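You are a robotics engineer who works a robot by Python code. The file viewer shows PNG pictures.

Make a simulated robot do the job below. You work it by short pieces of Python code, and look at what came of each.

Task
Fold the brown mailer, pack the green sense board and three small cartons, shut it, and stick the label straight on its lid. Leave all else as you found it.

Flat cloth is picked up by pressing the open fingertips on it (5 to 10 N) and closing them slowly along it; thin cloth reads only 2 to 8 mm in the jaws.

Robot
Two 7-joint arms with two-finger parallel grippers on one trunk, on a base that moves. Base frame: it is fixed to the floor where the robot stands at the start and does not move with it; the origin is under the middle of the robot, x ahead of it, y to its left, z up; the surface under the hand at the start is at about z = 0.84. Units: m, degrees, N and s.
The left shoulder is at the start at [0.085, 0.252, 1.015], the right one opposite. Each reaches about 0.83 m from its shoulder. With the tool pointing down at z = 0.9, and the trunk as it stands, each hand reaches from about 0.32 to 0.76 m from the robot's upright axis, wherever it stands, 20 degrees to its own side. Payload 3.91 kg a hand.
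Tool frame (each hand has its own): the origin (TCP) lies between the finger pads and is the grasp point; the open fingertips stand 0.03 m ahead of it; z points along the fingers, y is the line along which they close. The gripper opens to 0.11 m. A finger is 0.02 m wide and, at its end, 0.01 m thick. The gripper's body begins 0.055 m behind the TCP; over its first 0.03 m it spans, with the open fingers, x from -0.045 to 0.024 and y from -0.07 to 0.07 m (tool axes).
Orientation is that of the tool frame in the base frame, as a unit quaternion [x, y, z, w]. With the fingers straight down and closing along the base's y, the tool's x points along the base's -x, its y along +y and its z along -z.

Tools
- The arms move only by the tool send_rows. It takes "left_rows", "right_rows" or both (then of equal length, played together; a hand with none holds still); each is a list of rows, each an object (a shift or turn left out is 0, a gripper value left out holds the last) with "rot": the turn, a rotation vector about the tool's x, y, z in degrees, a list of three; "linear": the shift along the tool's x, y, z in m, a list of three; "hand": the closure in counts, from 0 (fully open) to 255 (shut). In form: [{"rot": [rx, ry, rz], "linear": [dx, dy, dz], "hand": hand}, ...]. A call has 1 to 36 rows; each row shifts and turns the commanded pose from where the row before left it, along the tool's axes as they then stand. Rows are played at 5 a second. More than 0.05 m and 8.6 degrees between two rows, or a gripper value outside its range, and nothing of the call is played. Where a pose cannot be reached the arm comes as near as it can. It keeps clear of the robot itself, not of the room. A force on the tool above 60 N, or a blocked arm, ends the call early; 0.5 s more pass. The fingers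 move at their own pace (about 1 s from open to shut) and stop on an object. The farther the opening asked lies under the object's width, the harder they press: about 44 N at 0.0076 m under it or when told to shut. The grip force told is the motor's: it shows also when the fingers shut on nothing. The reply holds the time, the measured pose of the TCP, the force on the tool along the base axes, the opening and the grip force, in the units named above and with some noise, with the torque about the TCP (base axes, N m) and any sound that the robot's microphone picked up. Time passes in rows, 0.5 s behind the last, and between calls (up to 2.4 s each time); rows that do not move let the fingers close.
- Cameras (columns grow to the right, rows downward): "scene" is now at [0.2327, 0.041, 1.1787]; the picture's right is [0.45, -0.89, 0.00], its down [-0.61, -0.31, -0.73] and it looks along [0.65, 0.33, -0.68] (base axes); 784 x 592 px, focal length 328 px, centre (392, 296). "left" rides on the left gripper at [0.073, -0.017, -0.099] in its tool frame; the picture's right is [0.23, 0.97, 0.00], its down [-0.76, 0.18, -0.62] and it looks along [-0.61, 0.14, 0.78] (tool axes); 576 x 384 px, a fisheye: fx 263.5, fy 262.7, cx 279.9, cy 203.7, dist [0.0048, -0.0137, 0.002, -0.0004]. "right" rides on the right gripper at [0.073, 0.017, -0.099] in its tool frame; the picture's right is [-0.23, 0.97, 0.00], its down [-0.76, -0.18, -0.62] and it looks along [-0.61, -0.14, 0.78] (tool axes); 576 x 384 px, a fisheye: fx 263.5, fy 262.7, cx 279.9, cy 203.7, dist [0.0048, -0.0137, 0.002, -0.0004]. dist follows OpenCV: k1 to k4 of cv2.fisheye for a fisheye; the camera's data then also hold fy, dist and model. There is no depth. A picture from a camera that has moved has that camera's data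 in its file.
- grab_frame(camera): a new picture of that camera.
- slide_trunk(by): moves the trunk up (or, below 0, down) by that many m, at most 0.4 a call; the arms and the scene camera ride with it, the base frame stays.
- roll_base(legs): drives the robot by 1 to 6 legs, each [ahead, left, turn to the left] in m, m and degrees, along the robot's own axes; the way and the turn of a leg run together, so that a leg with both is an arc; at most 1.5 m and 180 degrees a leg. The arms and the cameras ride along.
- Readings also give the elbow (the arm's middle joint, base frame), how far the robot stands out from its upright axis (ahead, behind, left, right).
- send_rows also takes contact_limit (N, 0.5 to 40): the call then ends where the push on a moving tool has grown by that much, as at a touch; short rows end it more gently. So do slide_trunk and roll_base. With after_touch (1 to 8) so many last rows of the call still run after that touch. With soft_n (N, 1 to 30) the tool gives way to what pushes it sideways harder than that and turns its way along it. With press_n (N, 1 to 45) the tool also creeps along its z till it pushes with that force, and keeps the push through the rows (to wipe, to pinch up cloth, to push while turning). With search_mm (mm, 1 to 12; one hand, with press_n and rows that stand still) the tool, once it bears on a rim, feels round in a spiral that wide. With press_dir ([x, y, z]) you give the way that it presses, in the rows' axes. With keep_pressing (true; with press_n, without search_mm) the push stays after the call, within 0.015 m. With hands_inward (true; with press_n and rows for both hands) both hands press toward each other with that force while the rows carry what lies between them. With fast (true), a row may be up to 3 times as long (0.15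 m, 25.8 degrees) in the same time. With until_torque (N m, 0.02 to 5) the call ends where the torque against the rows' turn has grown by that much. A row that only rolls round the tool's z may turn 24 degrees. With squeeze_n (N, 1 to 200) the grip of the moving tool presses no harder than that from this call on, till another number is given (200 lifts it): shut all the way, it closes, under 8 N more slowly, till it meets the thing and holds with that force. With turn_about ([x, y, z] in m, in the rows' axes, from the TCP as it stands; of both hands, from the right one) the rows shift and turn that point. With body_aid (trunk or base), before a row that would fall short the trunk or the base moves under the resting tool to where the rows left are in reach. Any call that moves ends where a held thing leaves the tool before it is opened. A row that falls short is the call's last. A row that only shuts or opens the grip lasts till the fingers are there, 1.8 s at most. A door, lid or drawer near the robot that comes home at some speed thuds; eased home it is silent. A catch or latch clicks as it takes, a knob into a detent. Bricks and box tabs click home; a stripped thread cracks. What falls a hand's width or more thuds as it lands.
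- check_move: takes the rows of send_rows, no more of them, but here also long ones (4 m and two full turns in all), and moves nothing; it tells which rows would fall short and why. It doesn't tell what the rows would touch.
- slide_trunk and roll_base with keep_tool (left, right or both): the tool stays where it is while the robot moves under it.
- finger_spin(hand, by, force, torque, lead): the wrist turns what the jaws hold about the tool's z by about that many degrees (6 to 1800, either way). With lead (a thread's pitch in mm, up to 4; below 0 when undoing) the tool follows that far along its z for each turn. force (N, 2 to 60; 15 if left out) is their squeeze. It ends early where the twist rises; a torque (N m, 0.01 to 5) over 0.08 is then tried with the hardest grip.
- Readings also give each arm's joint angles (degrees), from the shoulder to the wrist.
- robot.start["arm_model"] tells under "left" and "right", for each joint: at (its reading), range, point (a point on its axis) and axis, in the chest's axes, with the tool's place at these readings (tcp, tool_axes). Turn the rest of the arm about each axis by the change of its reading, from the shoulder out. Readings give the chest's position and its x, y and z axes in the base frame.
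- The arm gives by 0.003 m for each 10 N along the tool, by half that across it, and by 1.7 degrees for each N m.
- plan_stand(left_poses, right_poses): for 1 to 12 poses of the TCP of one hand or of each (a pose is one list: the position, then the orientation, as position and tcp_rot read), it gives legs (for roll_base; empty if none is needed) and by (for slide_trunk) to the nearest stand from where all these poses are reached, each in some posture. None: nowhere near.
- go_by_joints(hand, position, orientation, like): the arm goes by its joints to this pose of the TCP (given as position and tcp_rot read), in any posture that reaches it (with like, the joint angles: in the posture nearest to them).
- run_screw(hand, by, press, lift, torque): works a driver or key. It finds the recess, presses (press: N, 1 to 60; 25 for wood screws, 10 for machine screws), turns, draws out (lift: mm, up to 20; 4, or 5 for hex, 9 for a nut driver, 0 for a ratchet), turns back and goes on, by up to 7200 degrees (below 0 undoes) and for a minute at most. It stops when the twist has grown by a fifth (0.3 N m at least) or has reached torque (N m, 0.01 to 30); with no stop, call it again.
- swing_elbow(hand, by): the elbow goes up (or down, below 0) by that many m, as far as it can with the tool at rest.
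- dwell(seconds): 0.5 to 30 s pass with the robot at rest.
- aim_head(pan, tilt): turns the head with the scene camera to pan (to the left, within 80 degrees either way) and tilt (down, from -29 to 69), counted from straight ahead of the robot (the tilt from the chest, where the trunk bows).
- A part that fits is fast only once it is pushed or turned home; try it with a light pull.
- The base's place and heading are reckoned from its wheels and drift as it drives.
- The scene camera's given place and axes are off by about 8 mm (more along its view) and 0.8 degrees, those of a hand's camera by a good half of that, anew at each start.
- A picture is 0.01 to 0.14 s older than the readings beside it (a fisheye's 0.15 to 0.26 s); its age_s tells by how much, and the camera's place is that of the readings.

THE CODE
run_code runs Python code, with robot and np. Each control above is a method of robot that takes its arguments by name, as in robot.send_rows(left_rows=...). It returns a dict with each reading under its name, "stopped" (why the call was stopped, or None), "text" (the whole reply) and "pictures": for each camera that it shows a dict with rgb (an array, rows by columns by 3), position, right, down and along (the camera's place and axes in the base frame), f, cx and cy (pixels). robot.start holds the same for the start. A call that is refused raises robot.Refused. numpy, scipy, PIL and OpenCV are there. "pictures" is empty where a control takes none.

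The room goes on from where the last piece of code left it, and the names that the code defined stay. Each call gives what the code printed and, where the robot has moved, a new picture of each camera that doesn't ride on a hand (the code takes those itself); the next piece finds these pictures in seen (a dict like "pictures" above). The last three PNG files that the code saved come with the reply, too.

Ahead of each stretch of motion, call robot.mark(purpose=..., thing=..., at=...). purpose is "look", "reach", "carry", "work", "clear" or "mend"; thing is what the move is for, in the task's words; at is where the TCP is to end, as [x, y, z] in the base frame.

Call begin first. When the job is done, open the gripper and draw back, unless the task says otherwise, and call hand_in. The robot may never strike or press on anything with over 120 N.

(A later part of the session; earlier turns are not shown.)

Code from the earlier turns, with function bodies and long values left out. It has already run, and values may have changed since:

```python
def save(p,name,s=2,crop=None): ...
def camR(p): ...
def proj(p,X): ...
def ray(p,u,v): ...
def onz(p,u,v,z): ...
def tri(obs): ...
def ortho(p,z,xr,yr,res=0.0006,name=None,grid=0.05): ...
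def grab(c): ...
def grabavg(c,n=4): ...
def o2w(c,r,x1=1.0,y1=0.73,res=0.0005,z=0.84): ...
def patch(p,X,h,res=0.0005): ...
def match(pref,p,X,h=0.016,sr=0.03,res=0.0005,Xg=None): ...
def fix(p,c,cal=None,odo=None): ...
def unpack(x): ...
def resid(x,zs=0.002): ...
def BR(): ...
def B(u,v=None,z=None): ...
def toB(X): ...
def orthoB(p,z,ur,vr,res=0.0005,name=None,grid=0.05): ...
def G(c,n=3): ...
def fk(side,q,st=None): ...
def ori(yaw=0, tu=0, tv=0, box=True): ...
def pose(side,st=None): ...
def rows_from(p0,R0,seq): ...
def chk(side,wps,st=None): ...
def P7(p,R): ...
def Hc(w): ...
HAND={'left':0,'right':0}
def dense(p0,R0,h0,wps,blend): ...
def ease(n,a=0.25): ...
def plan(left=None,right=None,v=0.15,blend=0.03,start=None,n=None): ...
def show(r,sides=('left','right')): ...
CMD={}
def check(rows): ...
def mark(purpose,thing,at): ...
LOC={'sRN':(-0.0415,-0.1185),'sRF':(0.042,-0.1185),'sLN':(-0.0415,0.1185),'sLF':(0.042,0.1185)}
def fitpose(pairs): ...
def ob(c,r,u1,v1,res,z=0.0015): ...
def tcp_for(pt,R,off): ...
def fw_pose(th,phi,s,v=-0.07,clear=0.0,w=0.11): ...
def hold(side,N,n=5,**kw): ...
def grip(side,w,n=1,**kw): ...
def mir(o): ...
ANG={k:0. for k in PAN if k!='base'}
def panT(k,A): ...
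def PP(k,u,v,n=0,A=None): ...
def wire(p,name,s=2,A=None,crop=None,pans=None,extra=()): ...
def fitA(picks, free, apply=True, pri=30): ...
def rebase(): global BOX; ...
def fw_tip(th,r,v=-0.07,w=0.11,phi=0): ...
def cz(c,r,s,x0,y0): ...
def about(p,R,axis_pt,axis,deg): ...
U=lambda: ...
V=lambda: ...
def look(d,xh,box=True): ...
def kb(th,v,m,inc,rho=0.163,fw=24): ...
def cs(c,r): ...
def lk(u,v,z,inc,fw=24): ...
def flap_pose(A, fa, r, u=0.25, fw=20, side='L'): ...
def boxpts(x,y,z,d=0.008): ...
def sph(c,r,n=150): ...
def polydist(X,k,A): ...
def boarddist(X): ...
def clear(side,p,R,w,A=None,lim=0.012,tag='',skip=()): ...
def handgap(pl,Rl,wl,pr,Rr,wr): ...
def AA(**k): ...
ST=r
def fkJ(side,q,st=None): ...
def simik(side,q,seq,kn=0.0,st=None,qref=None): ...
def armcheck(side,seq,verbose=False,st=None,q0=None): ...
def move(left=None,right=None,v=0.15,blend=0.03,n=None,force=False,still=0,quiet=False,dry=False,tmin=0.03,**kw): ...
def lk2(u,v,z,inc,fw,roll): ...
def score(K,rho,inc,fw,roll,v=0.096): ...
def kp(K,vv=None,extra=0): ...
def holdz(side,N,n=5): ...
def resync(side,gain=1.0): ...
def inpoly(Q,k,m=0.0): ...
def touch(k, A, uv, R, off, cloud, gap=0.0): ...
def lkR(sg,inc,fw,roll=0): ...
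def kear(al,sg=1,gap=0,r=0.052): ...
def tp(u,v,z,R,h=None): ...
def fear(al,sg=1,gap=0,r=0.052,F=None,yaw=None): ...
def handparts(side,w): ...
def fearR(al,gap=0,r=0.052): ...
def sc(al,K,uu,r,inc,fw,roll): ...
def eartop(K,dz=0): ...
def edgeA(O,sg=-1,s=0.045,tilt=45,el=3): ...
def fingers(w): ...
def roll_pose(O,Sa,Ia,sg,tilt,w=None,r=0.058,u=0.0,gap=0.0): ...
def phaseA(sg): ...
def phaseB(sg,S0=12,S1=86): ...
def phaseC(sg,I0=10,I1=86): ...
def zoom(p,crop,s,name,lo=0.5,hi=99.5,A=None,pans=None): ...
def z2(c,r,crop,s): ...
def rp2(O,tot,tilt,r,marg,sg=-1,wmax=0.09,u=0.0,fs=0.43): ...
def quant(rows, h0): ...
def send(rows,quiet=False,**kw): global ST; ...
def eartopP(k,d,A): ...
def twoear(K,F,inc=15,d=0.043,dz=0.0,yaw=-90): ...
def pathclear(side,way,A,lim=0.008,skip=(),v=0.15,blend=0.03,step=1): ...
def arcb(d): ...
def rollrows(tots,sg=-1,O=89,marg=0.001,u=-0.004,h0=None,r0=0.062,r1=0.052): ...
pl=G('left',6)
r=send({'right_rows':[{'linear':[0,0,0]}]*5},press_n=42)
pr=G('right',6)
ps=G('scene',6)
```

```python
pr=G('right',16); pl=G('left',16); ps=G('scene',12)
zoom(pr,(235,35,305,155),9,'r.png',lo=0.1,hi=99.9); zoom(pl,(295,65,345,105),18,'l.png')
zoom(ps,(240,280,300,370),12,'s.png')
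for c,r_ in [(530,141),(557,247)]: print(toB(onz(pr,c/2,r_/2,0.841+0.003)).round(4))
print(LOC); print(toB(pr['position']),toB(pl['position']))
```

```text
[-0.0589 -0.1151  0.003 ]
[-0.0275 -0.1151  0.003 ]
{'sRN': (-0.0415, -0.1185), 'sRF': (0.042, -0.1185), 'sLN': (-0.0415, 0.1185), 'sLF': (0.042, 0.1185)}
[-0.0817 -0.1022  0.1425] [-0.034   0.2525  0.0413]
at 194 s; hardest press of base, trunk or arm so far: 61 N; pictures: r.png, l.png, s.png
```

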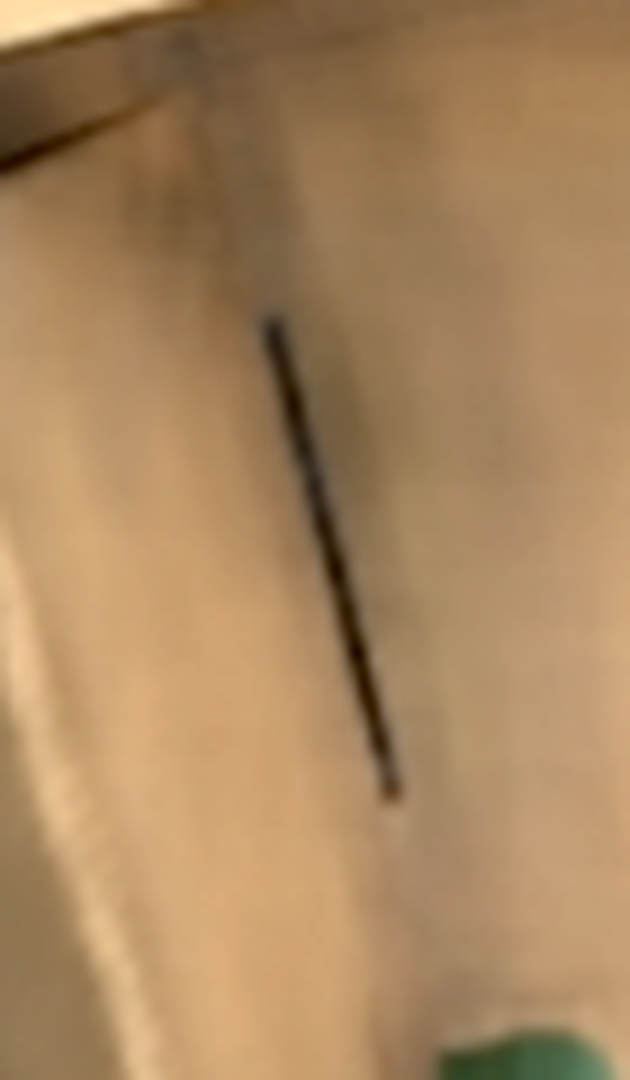

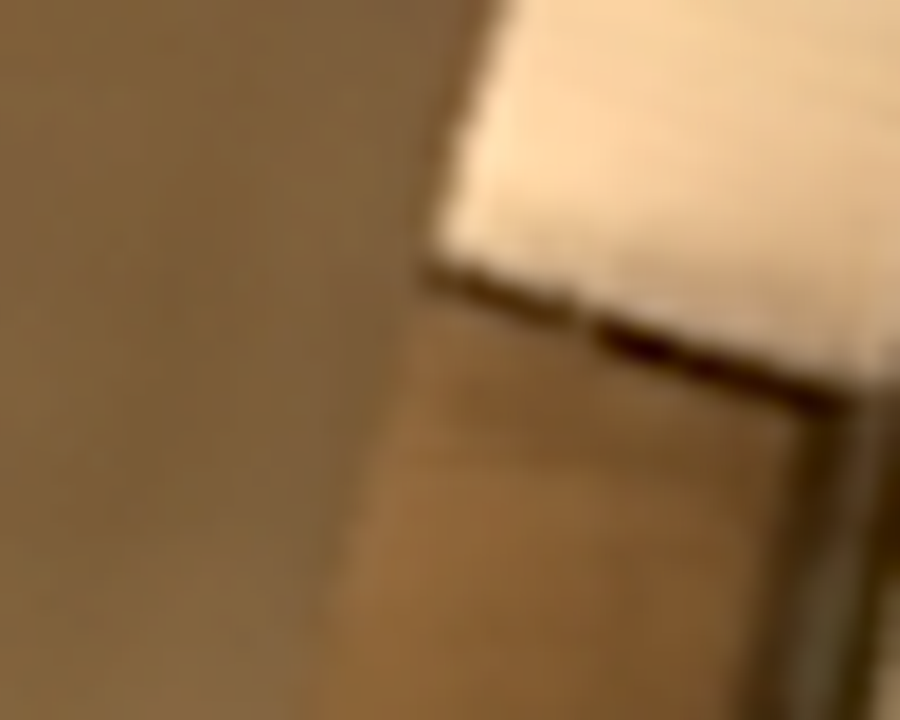

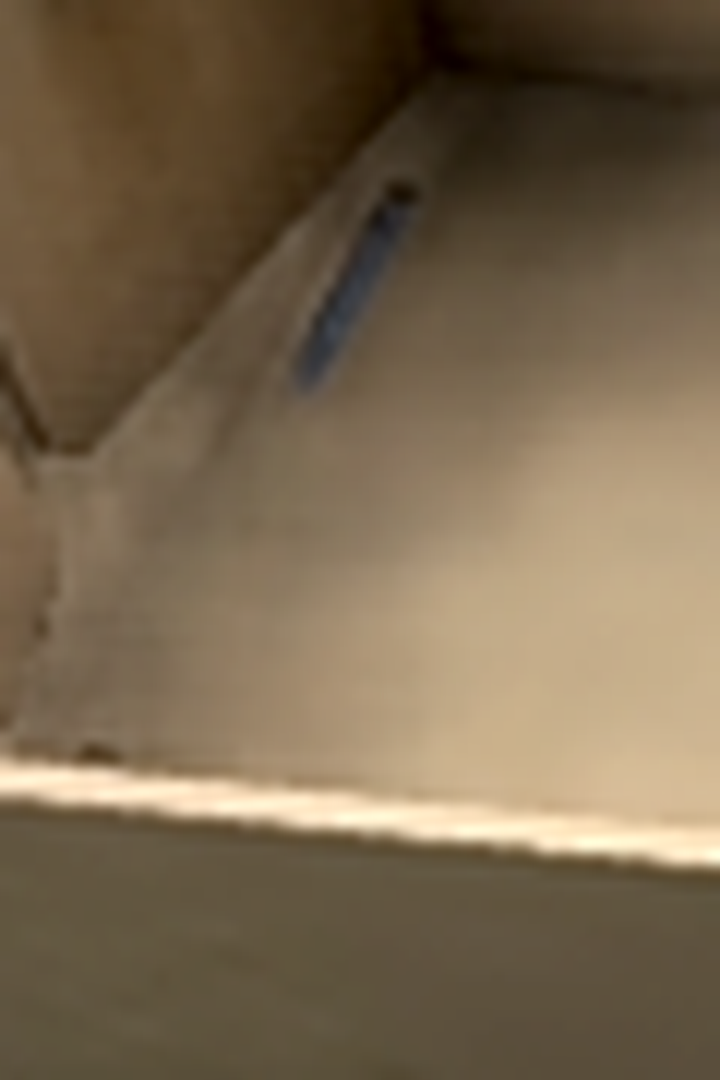

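```python
Rp_=ori(0,27,0); pP=tcp_for(B(-0.025,-0.1215,0.082),Rp_,[0.024,0,-0.055]); print(toB(pP))
A=AA(OR=90,SR=78,IR=102,F=89,K=88)
clear('right',pP+[0,0,0.004],Rp_,0.010,A,0.02,skip=('OR','IR','FR','KR'))
p,R=pose('right'); C0=CMD['right']; CMD['right']=(p,R)
wayP=[(pP+[0,0,0.007],Rp_)]
HAND['right']=222
pathclear('right',wayP,A,0.01,skip=('OR','IR','FR','KR'),v=0.08)
move(right=wayP,v=0.08,dry=True); CMD['right']=C0; HAND['right']=255
```

```text
[ 0.0214 -0.1215  0.0439]
 right f+/table 17, f+/base 16, f+/SR 3, f-/table 17, f-/base 16, f-/SR 1, body/SR 5, cam/F 13, cam/SR 17
0 [-0.006 -0.122  0.047] right f+/SR 5, f-/SR 4
1 [-0.003 -0.122  0.047] right f+/SR 5, f-/SR 3
2 [ 0.    -0.122  0.048] right f+/SR 5, f-/SR 3
3 [ 0.004 -0.122  0.048] right f+/SR 5, f-/SR 3
4 [ 0.007 -0.122  0.049] right f+/SR 5, f-/SR 3
5 [ 0.011 -0.122  0.049] right f+/SR 5, f-/SR 3
6 [ 0.014 -0.122  0.05 ] right f+/SR 5, f-/SR 3
7 [ 0.018 -0.122  0.05 ] right f+/SR 5, f-/SR 3
8 [ 0.02  -0.122  0.051] right f+/SR 5, f-/SR 3, body/SR 9
9 [ 0.021 -0.122  0.051] right f+/SR 5, f-/SR 2, body/SR 8
  arm right table 0.150 board 0.164 q [ 135.   18.  -94.  110. -108.   88.  -85.] elbow [0.405 0.022 1.077] maxerr 0.0000
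  hand-board 0.232
10 rows; every row is in reach
at 194 s; hardest press of base, trunk or arm so far: 61 N; pictures: scene
```

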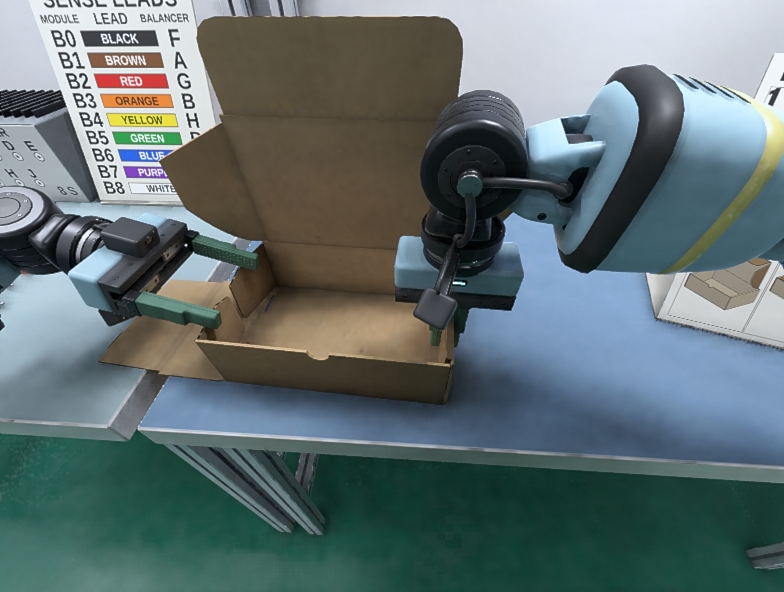

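```python
r=send({'right_rows':[{'linear':[0,0,0]}]*4},press_n=1.5); resync('right')
p,R=CMD['right']
rows,seqs=plan(None,wayP,0.10,0.03,CMD,None)
rr=rows['right_rows']
for x_ in rr: x_.pop('hand',None)
rr[0]['hand']=222
r=send({'right_rows':rr},contact_limit=None) if False else send({'right_rows':rr})
CMD['right']=wayP[-1][:2]; resync('right',0.4); show(r,['left'])
pr=G('right',6); ps=G('scene',6); pl=G('left',8)
save(pr,'r.png',2); zoom(ps,(340,200,520,420),5,'s.png'); zoom(pl,(290,60,350,170),8,'l.png')
```

```text
right p [0.4826, 0.3275, 0.8874] B [-0.0072 -0.1221  0.0464] F [0.2, 1.5, 1.9] T [-0.14, -0.31, 0.07] w 0.0088 g 26.9 q [131.1, 17.4, -87.6, 99.1, -84.0, 93.3, -96.0]
   >> right joints allow a turn about the tool's z of: [270.0, -70.0] | hardest press of base, trunk or arm so far: 61 N | stops so far: 2, the hardest at 63 N
right p [0.5127, 0.3264, 0.8924] B [ 0.0229 -0.1221  0.0514] F [-1.1, 2.0, -0.7] T [0.09, 0.07, 0.01] w 0.015 g 0.9 q [134.9, 18.4, -93.0, 110.2, -107.2, 88.8, -85.4]
   >> right joints allow a turn about the tool's z of: [270.0, -90.0] | hardest press of base, trunk or arm so far: 61 N | stops so far: 2, the hardest at 63 N
left p [0.4876, 0.587, 0.9295] B [-0.0112  0.1375  0.0885] F [1.5, 0.5, 4.9] T [-0.03, 0.21, -0.02] w 0.0827 g 0.0 q [95.2, 68.7, -59.4, 102.9, 150.5, -64.1, -75.5]
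   >> right joints allow a turn about the tool's z of: [270.0, -90.0] | hardest press of base, trunk or arm so far: 61 N | stops so far: 2, the hardest at 63 N
at 197 s; hardest press of base, trunk or arm so far: 61 N; pictures: scene, r.png, s.png, l.png
```

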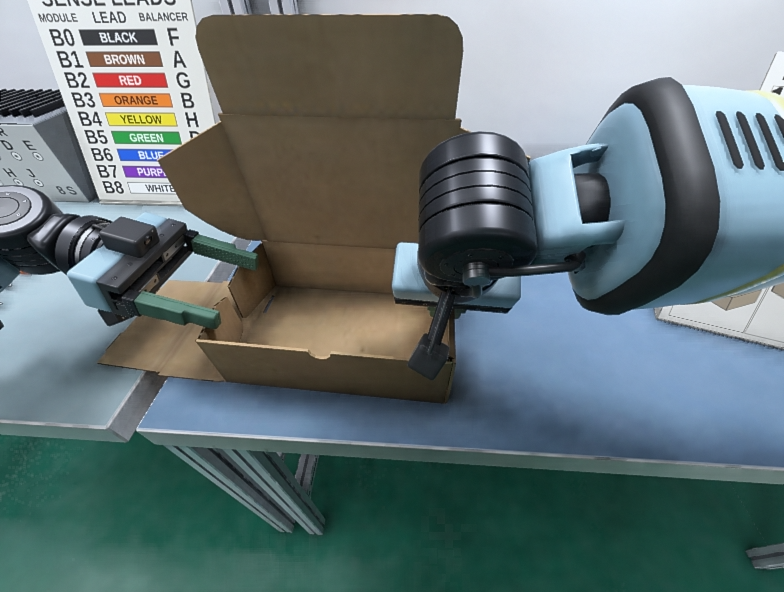

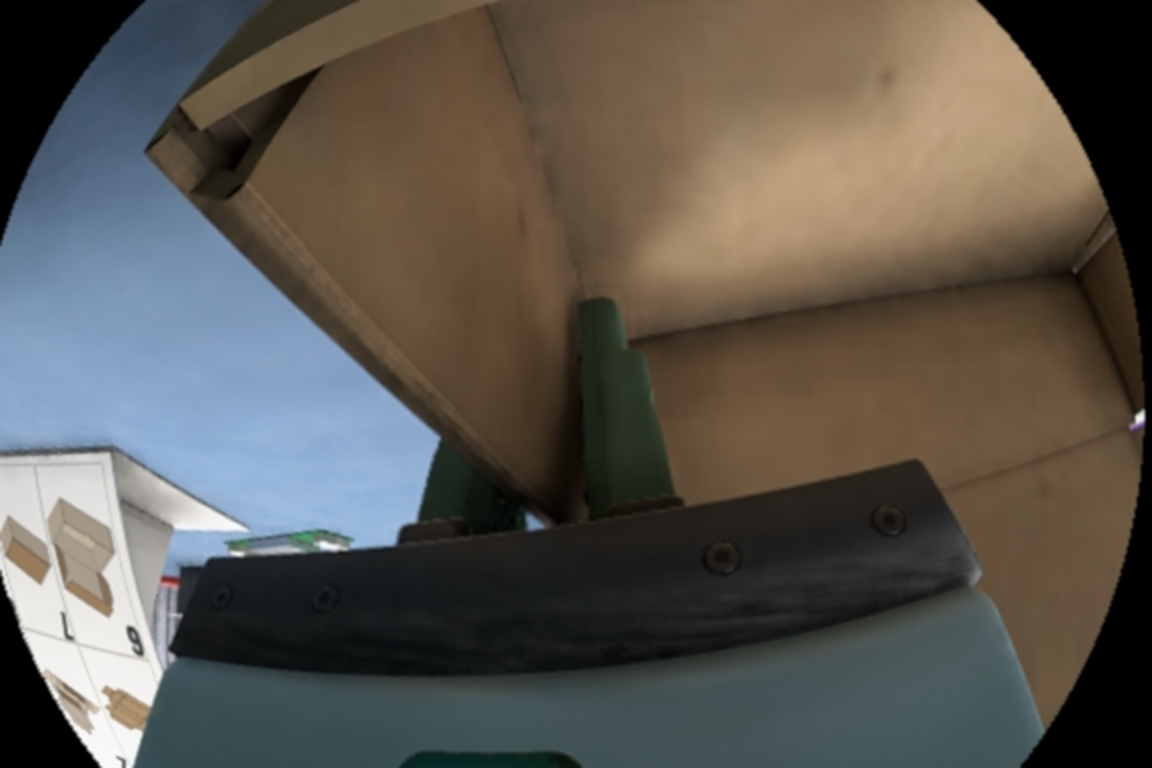

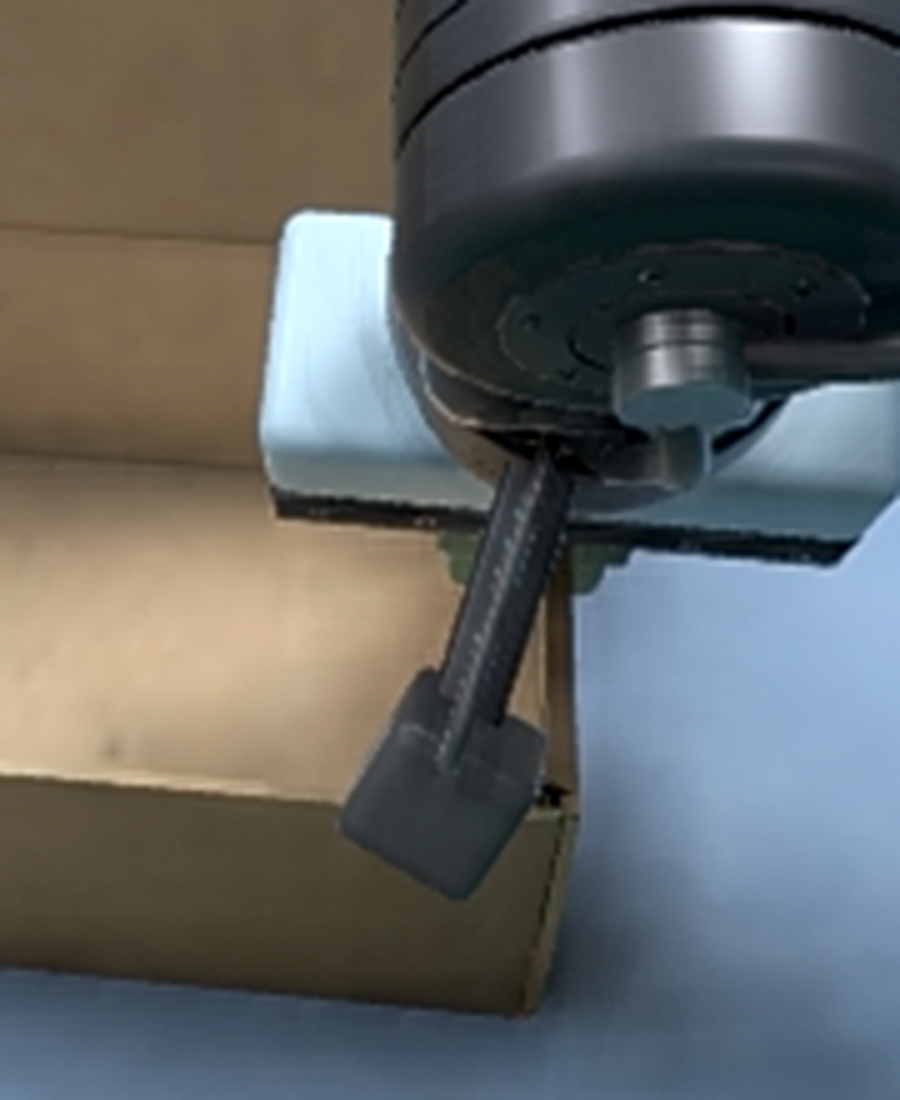

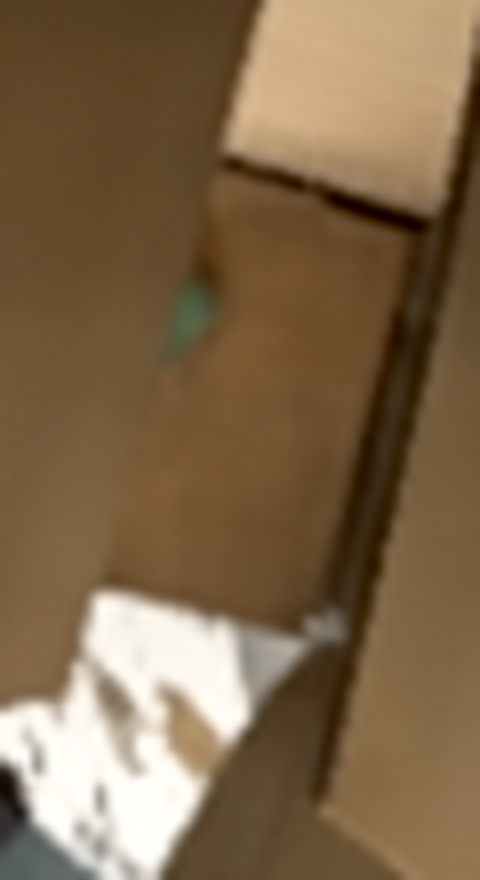

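```python
p,R=CMD['right']; b=toB(p); p1=B(b[0],-0.1232,b[2]-0.001)
r=send({'right_rows':rows_from(p,R,[(p1,R,255)])+[{'linear':[0,0,0]}]*2},squeeze_n=8); CMD['right']=(p1,R)
d=R.inv().apply([0,0,-1])
r=send({'right_rows':[{'linear':[0,0,0]}]*8},press_n=26,press_dir=[float(a) for a in d]); resync('right'); show(r,['left'])
pr=G('right',6); ps=G('scene',6); pl=G('left',8)
save(pr,'r.png',2); zoom(pl,(290,60,350,170),8,'l.png')
```

```text
right p [0.5113, 0.3257, 0.8916] B [ 0.0216 -0.1229  0.0506] F [-0.3, 0.3, 2.5] T [0.15, -0.02, 0.29] w 0.0094 g 10.8 q [134.9, 18.5, -93.0, 110.3, -107.3, 88.8, -85.3]
   >> right joints allow a turn about the tool's z of: [270.0, -90.0] | hardest press of base, trunk or arm so far: 61 N | stops so far: 2, the hardest at 63 N
right p [0.5117, 0.326, 0.8835] B [ 0.0219 -0.1225  0.0425] F [0.8, -1.1, 25.5] T [0.01, 0.6, 0.04] w 0.0094 g 10.6 q [133.9, 18.6, -93.4, 110.3, -108.1, 88.3, -85.1]
   >> right joints allow a turn about the tool's z of: [270.0, -90.0] | hardest press of base, trunk or arm so far: 61 N | stops so far: 2, the hardest at 63 N
left p [0.4876, 0.5892, 0.9309] B [-0.0113  0.1397  0.0899] F [1.5, 0.3, 5.2] T [-0.04, 0.19, 0.02] w 0.0826 g 0.1 q [95.2, 68.7, -59.5, 102.9, 150.5, -64.1, -75.5]
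   >> right joints allow a turn about the tool's z of: [270.0, -90.0] | hardest press of base, trunk or arm so far: 61 N | stops so far: 2, the hardest at 63 N
at 200 s; hardest press of base, trunk or arm so far: 61 N; pictures: scene, r.png, l.png
```

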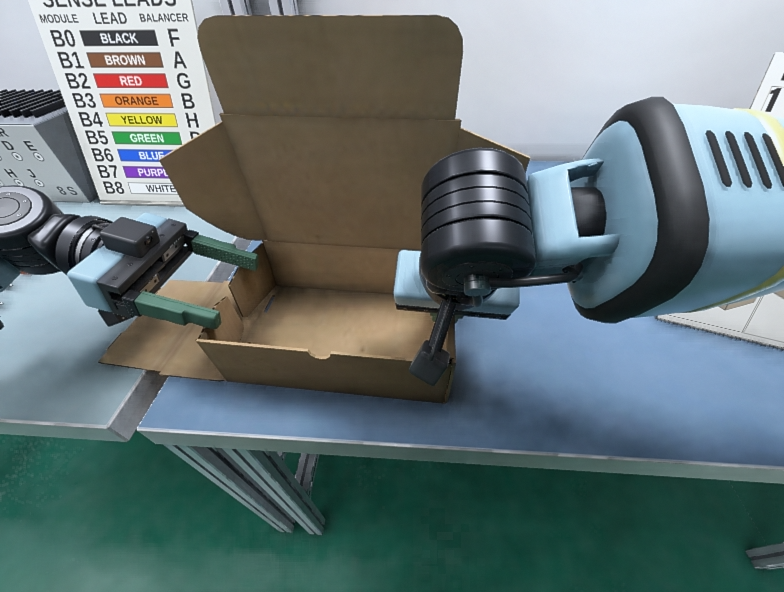

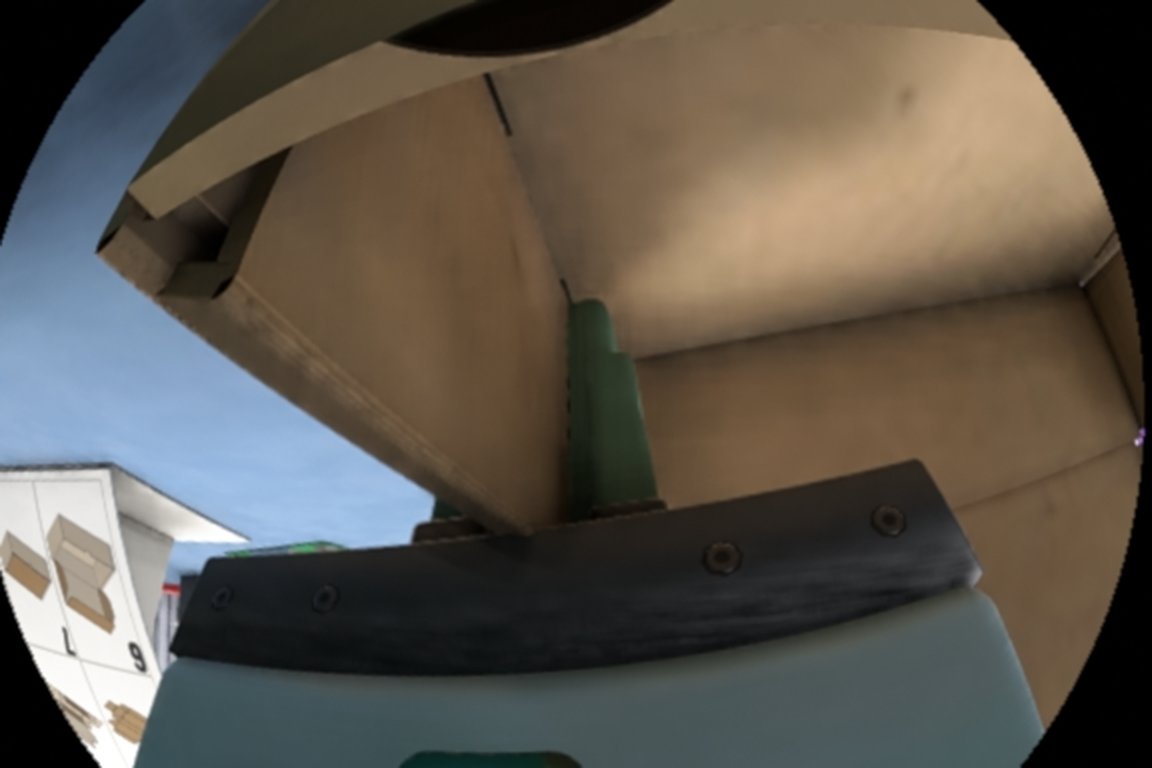

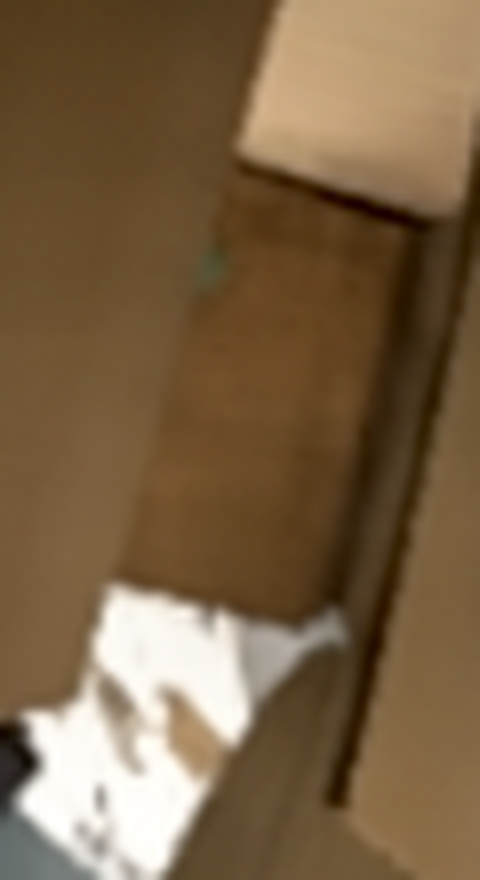

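```python
pr=G('right',12)
zoom(pr,(40,60,170,170),8,'r.png',lo=0.1,hi=99.9); zoom(pr,(220,20,320,170),7,'r2.png',lo=0.1,hi=99.9)
def onu(p,c,r_,u):
    d=BR().inv().apply(ray(p,c,r_)); o=toB(p['position']); t=(u-o[0])/d[0]; return o+t*d
print(toB(pr['position'])); print(ST['text'][-400:])
```

```text
[-0.088  -0.1017  0.0982]
ool's z of: [270.0, -90.0]
trunk travel left (down, up): [-0.278, 0.236]
robot x, y, heading: [-0.0037, 0.3475, 0.1]
stands out: [0.547, 0.319, 0.626, 0.385]
chest position: [0.0673, 0.3487, 1.03]
chest axes: [[0.8224, 0.0035, -0.5689], [-0.0041, 1.0, 0.0002], [0.5689, 0.0022, 0.8224]]
head pan, tilt: [4.9, 44.9]
hardest press of base, trunk or arm so far: 61 N
stops so far: 2, the hardest at 63 N
at 200 s; hardest press of base, trunk or arm so far: 61 N; pictures: r.png, r2.png
```

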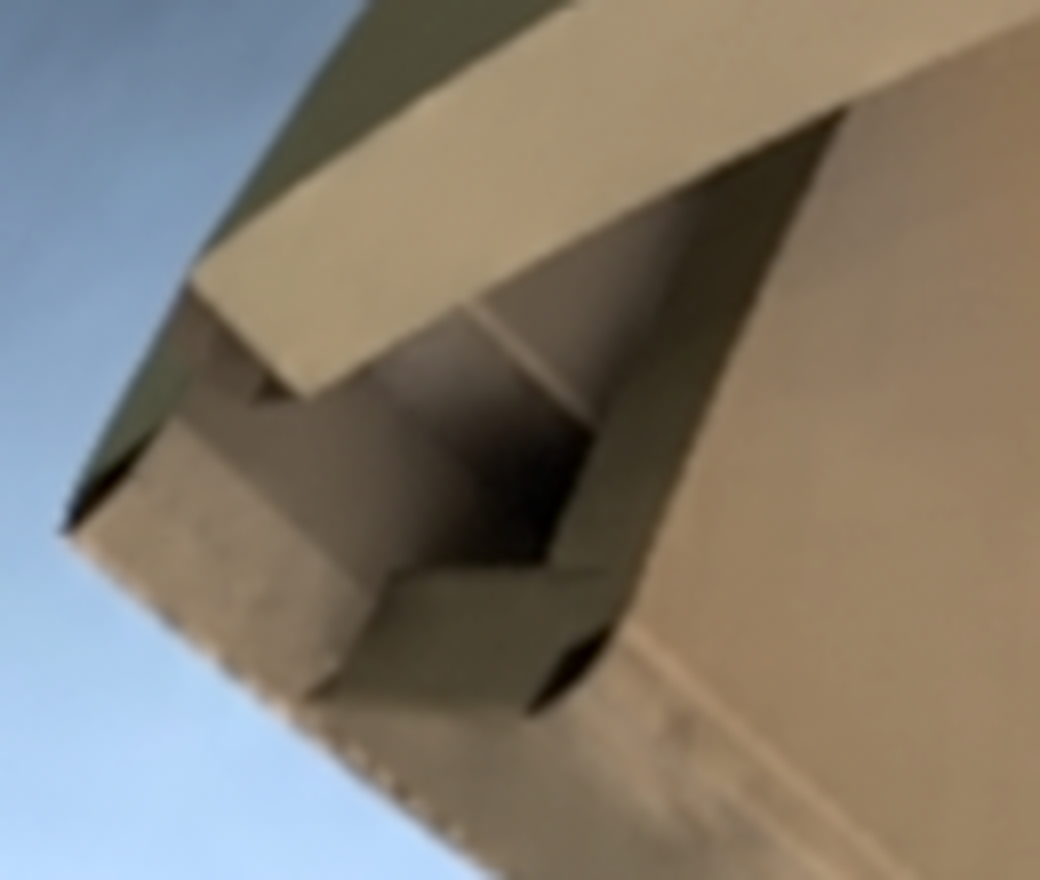

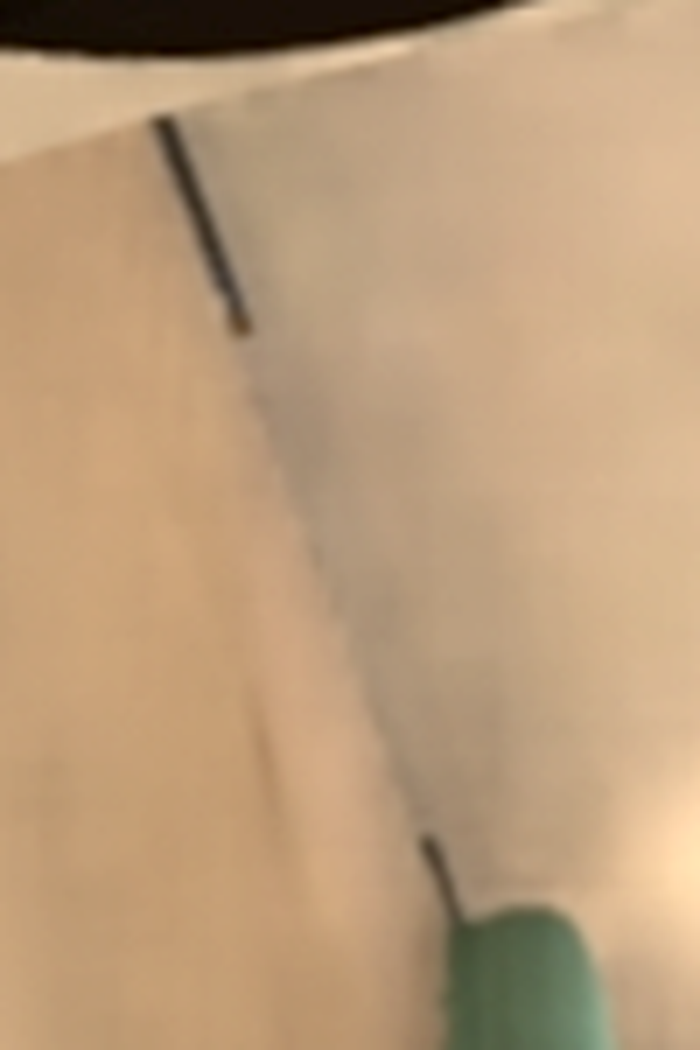

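```python
P_={'S out top':(310,700),'S out bot':(390,575),'S in top':(530,715),'S in bot':(610,570),'I edge inner top':(622,625),'I edge inner low':(845,108),'I edge outer low':(700,200),'I edge outer hi':(548,562)}
for u in(-0.073,):
  for k,(c,r_) in P_.items(): print(k,(1e3*onu(pr,40+(c+.5)/8-.5,60+(r_+.5)/8-.5,u)).round(1))
def onzB(p,c,r_,z): return toB(onz(p,c,r_,0.841+z))
for k,(c,r_) in {'F out':(190,275),'F in':(305,398),'O out':(70,540),'O in':(178,418),'O in2':(380,600),'O out2':(305,700)}.items(): print(k,(1e3*onzB(pr,40+(c+.5)/8-.5,60+(r_+.5)/8-.5,0.0795)).round(1))
```

```text
S out top [ -73.  -129.4   77.5]
S out bot [ -73.  -128.3   75.3]
S in top [ -73.  -122.7   80.3]
S in bot [ -73.  -121.9   77.9]
I edge inner top [ -73.  -121.2   79.3]
I edge inner low [ -73.  -120.5   67.6]
I edge outer low [ -73.  -123.5   68.5]
I edge outer hi [ -73.  -123.6   77.1]
F out [ -81.3 -122.    79.5]
F in [ -78.9 -122.1   79.5]
O out [ -79.1 -127.6   79.5]
O in [ -79.7 -124.1   79.5]
O in2 [ -75.4 -124.    79.5]
O out2 [ -74.5 -126.9   79.5]
at 200 s; hardest press of base, trunk or arm so far: 61 N; pictures: none, as the robot has not moved
```

```python
r=send({'right_rows':[{'linear':[0,0,0]}]*6},press_n=45,press_dir=[float(a) for a in d]); resync('right'); show(r,['left'])
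pr=G('right',8); pl=G('left',8)
save(pr,'r.png',2); zoom(pr,(40,60,170,170),8,'r2.png',lo=0.1,hi=99.9); zoom(pl,(290,60,350,170),8,'l.png')
```

```text
right p [0.511, 0.3254, 0.8792] B [ 0.0213 -0.1232  0.0382] F [1.4, -3.0, 46.5] T [-0.14, 1.73, 0.11] w 0.0096 g 7.7 q [133.3, 18.6, -93.3, 109.6, -107.3, 88.0, -85.9]
   >> right joints allow a turn about the tool's z of: [270.0, -90.0] | heard: click, click | hardest press of base, trunk or arm so far: 61 N | stops so far: 2, the hardest at 63 N
left p [0.4861, 0.5887, 0.9322] B [-0.0128  0.1391  0.0912] F [2.9, 0.3, 4.2] T [-0.03, 0.19, 0.03] w 0.0826 g 0.1 q [95.2, 68.7, -59.5, 102.8, 150.5, -64.1, -75.5]
   >> right joints allow a turn about the tool's z of: [270.0, -90.0] | heard: click, click | hardest press of base, trunk or arm so far: 61 N | stops so far: 2, the hardest at 63 N
at 202 s; hardest press of base, trunk or arm so far: 61 N; pictures: scene, r.png, r2.png, l.png
```

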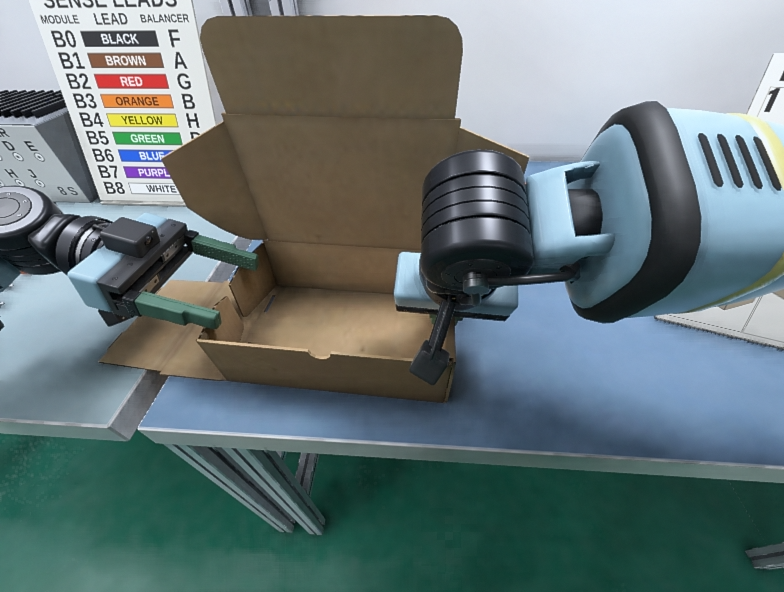

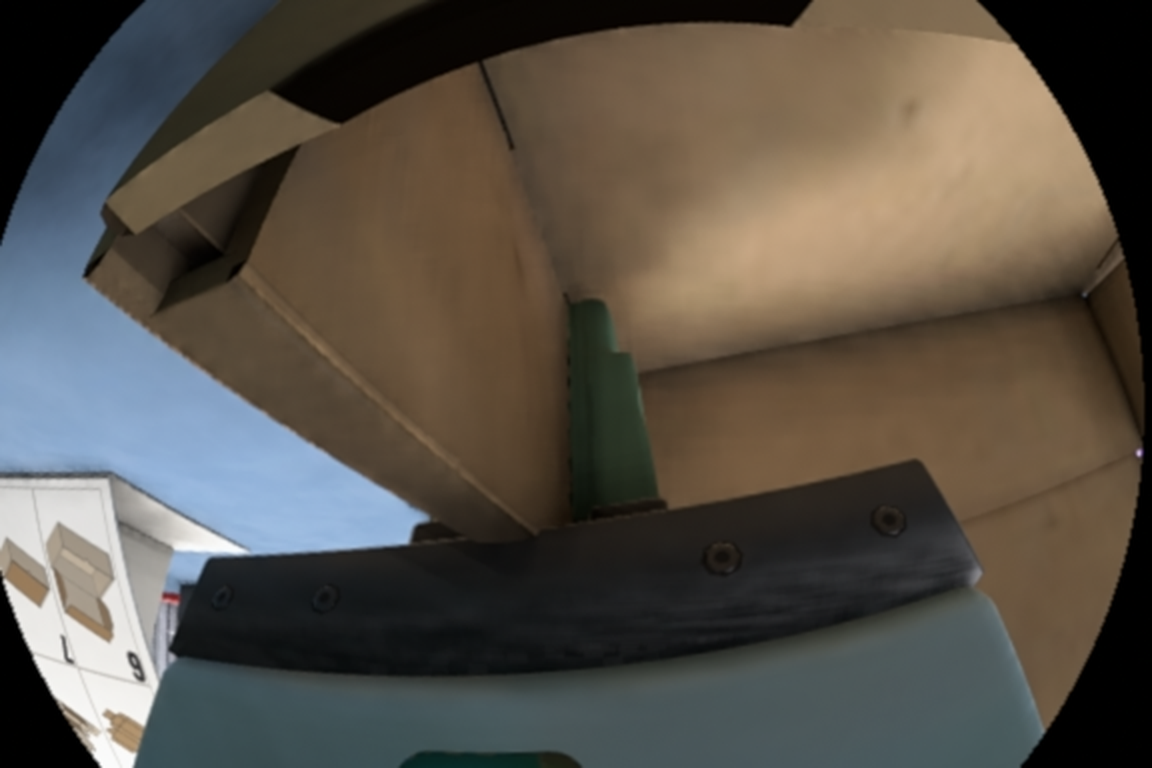

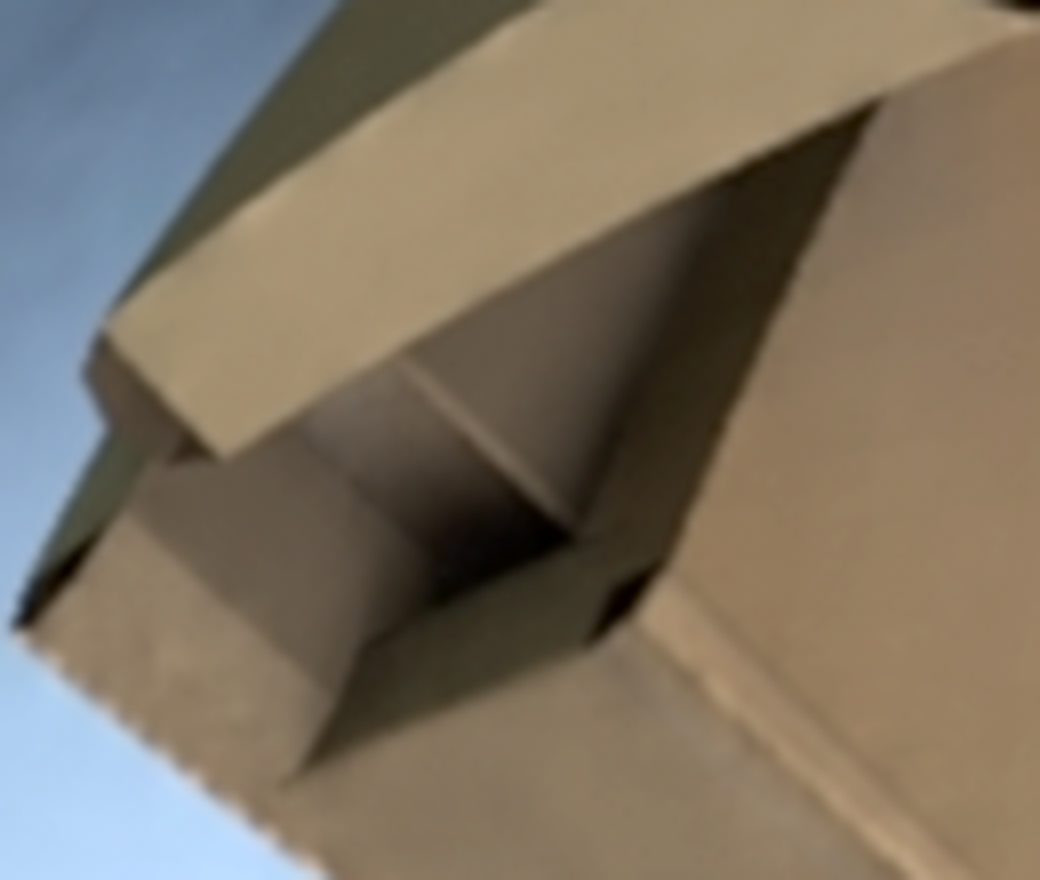

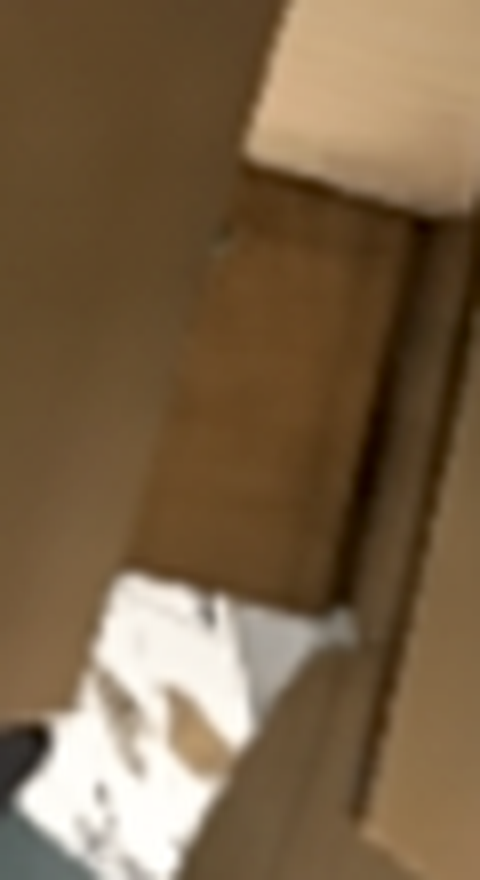

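```python
ps=G('scene',6); pl=G('left',6)
ANG.update(OR=90,SR=90,IR=90,FR=90,KR=90,F=89,K=88,du=0,dv=-1,rz=1)
wire(ps,'s.png',3,crop=(0,180,480,440)); save(ps,'s2.png',3,crop=(0,180,480,440)); save(pl,'l.png',2)
```

```text
at 202 s; hardest press of base, trunk or arm so far: 61 N; pictures: s.png, s2.png, l.png
```

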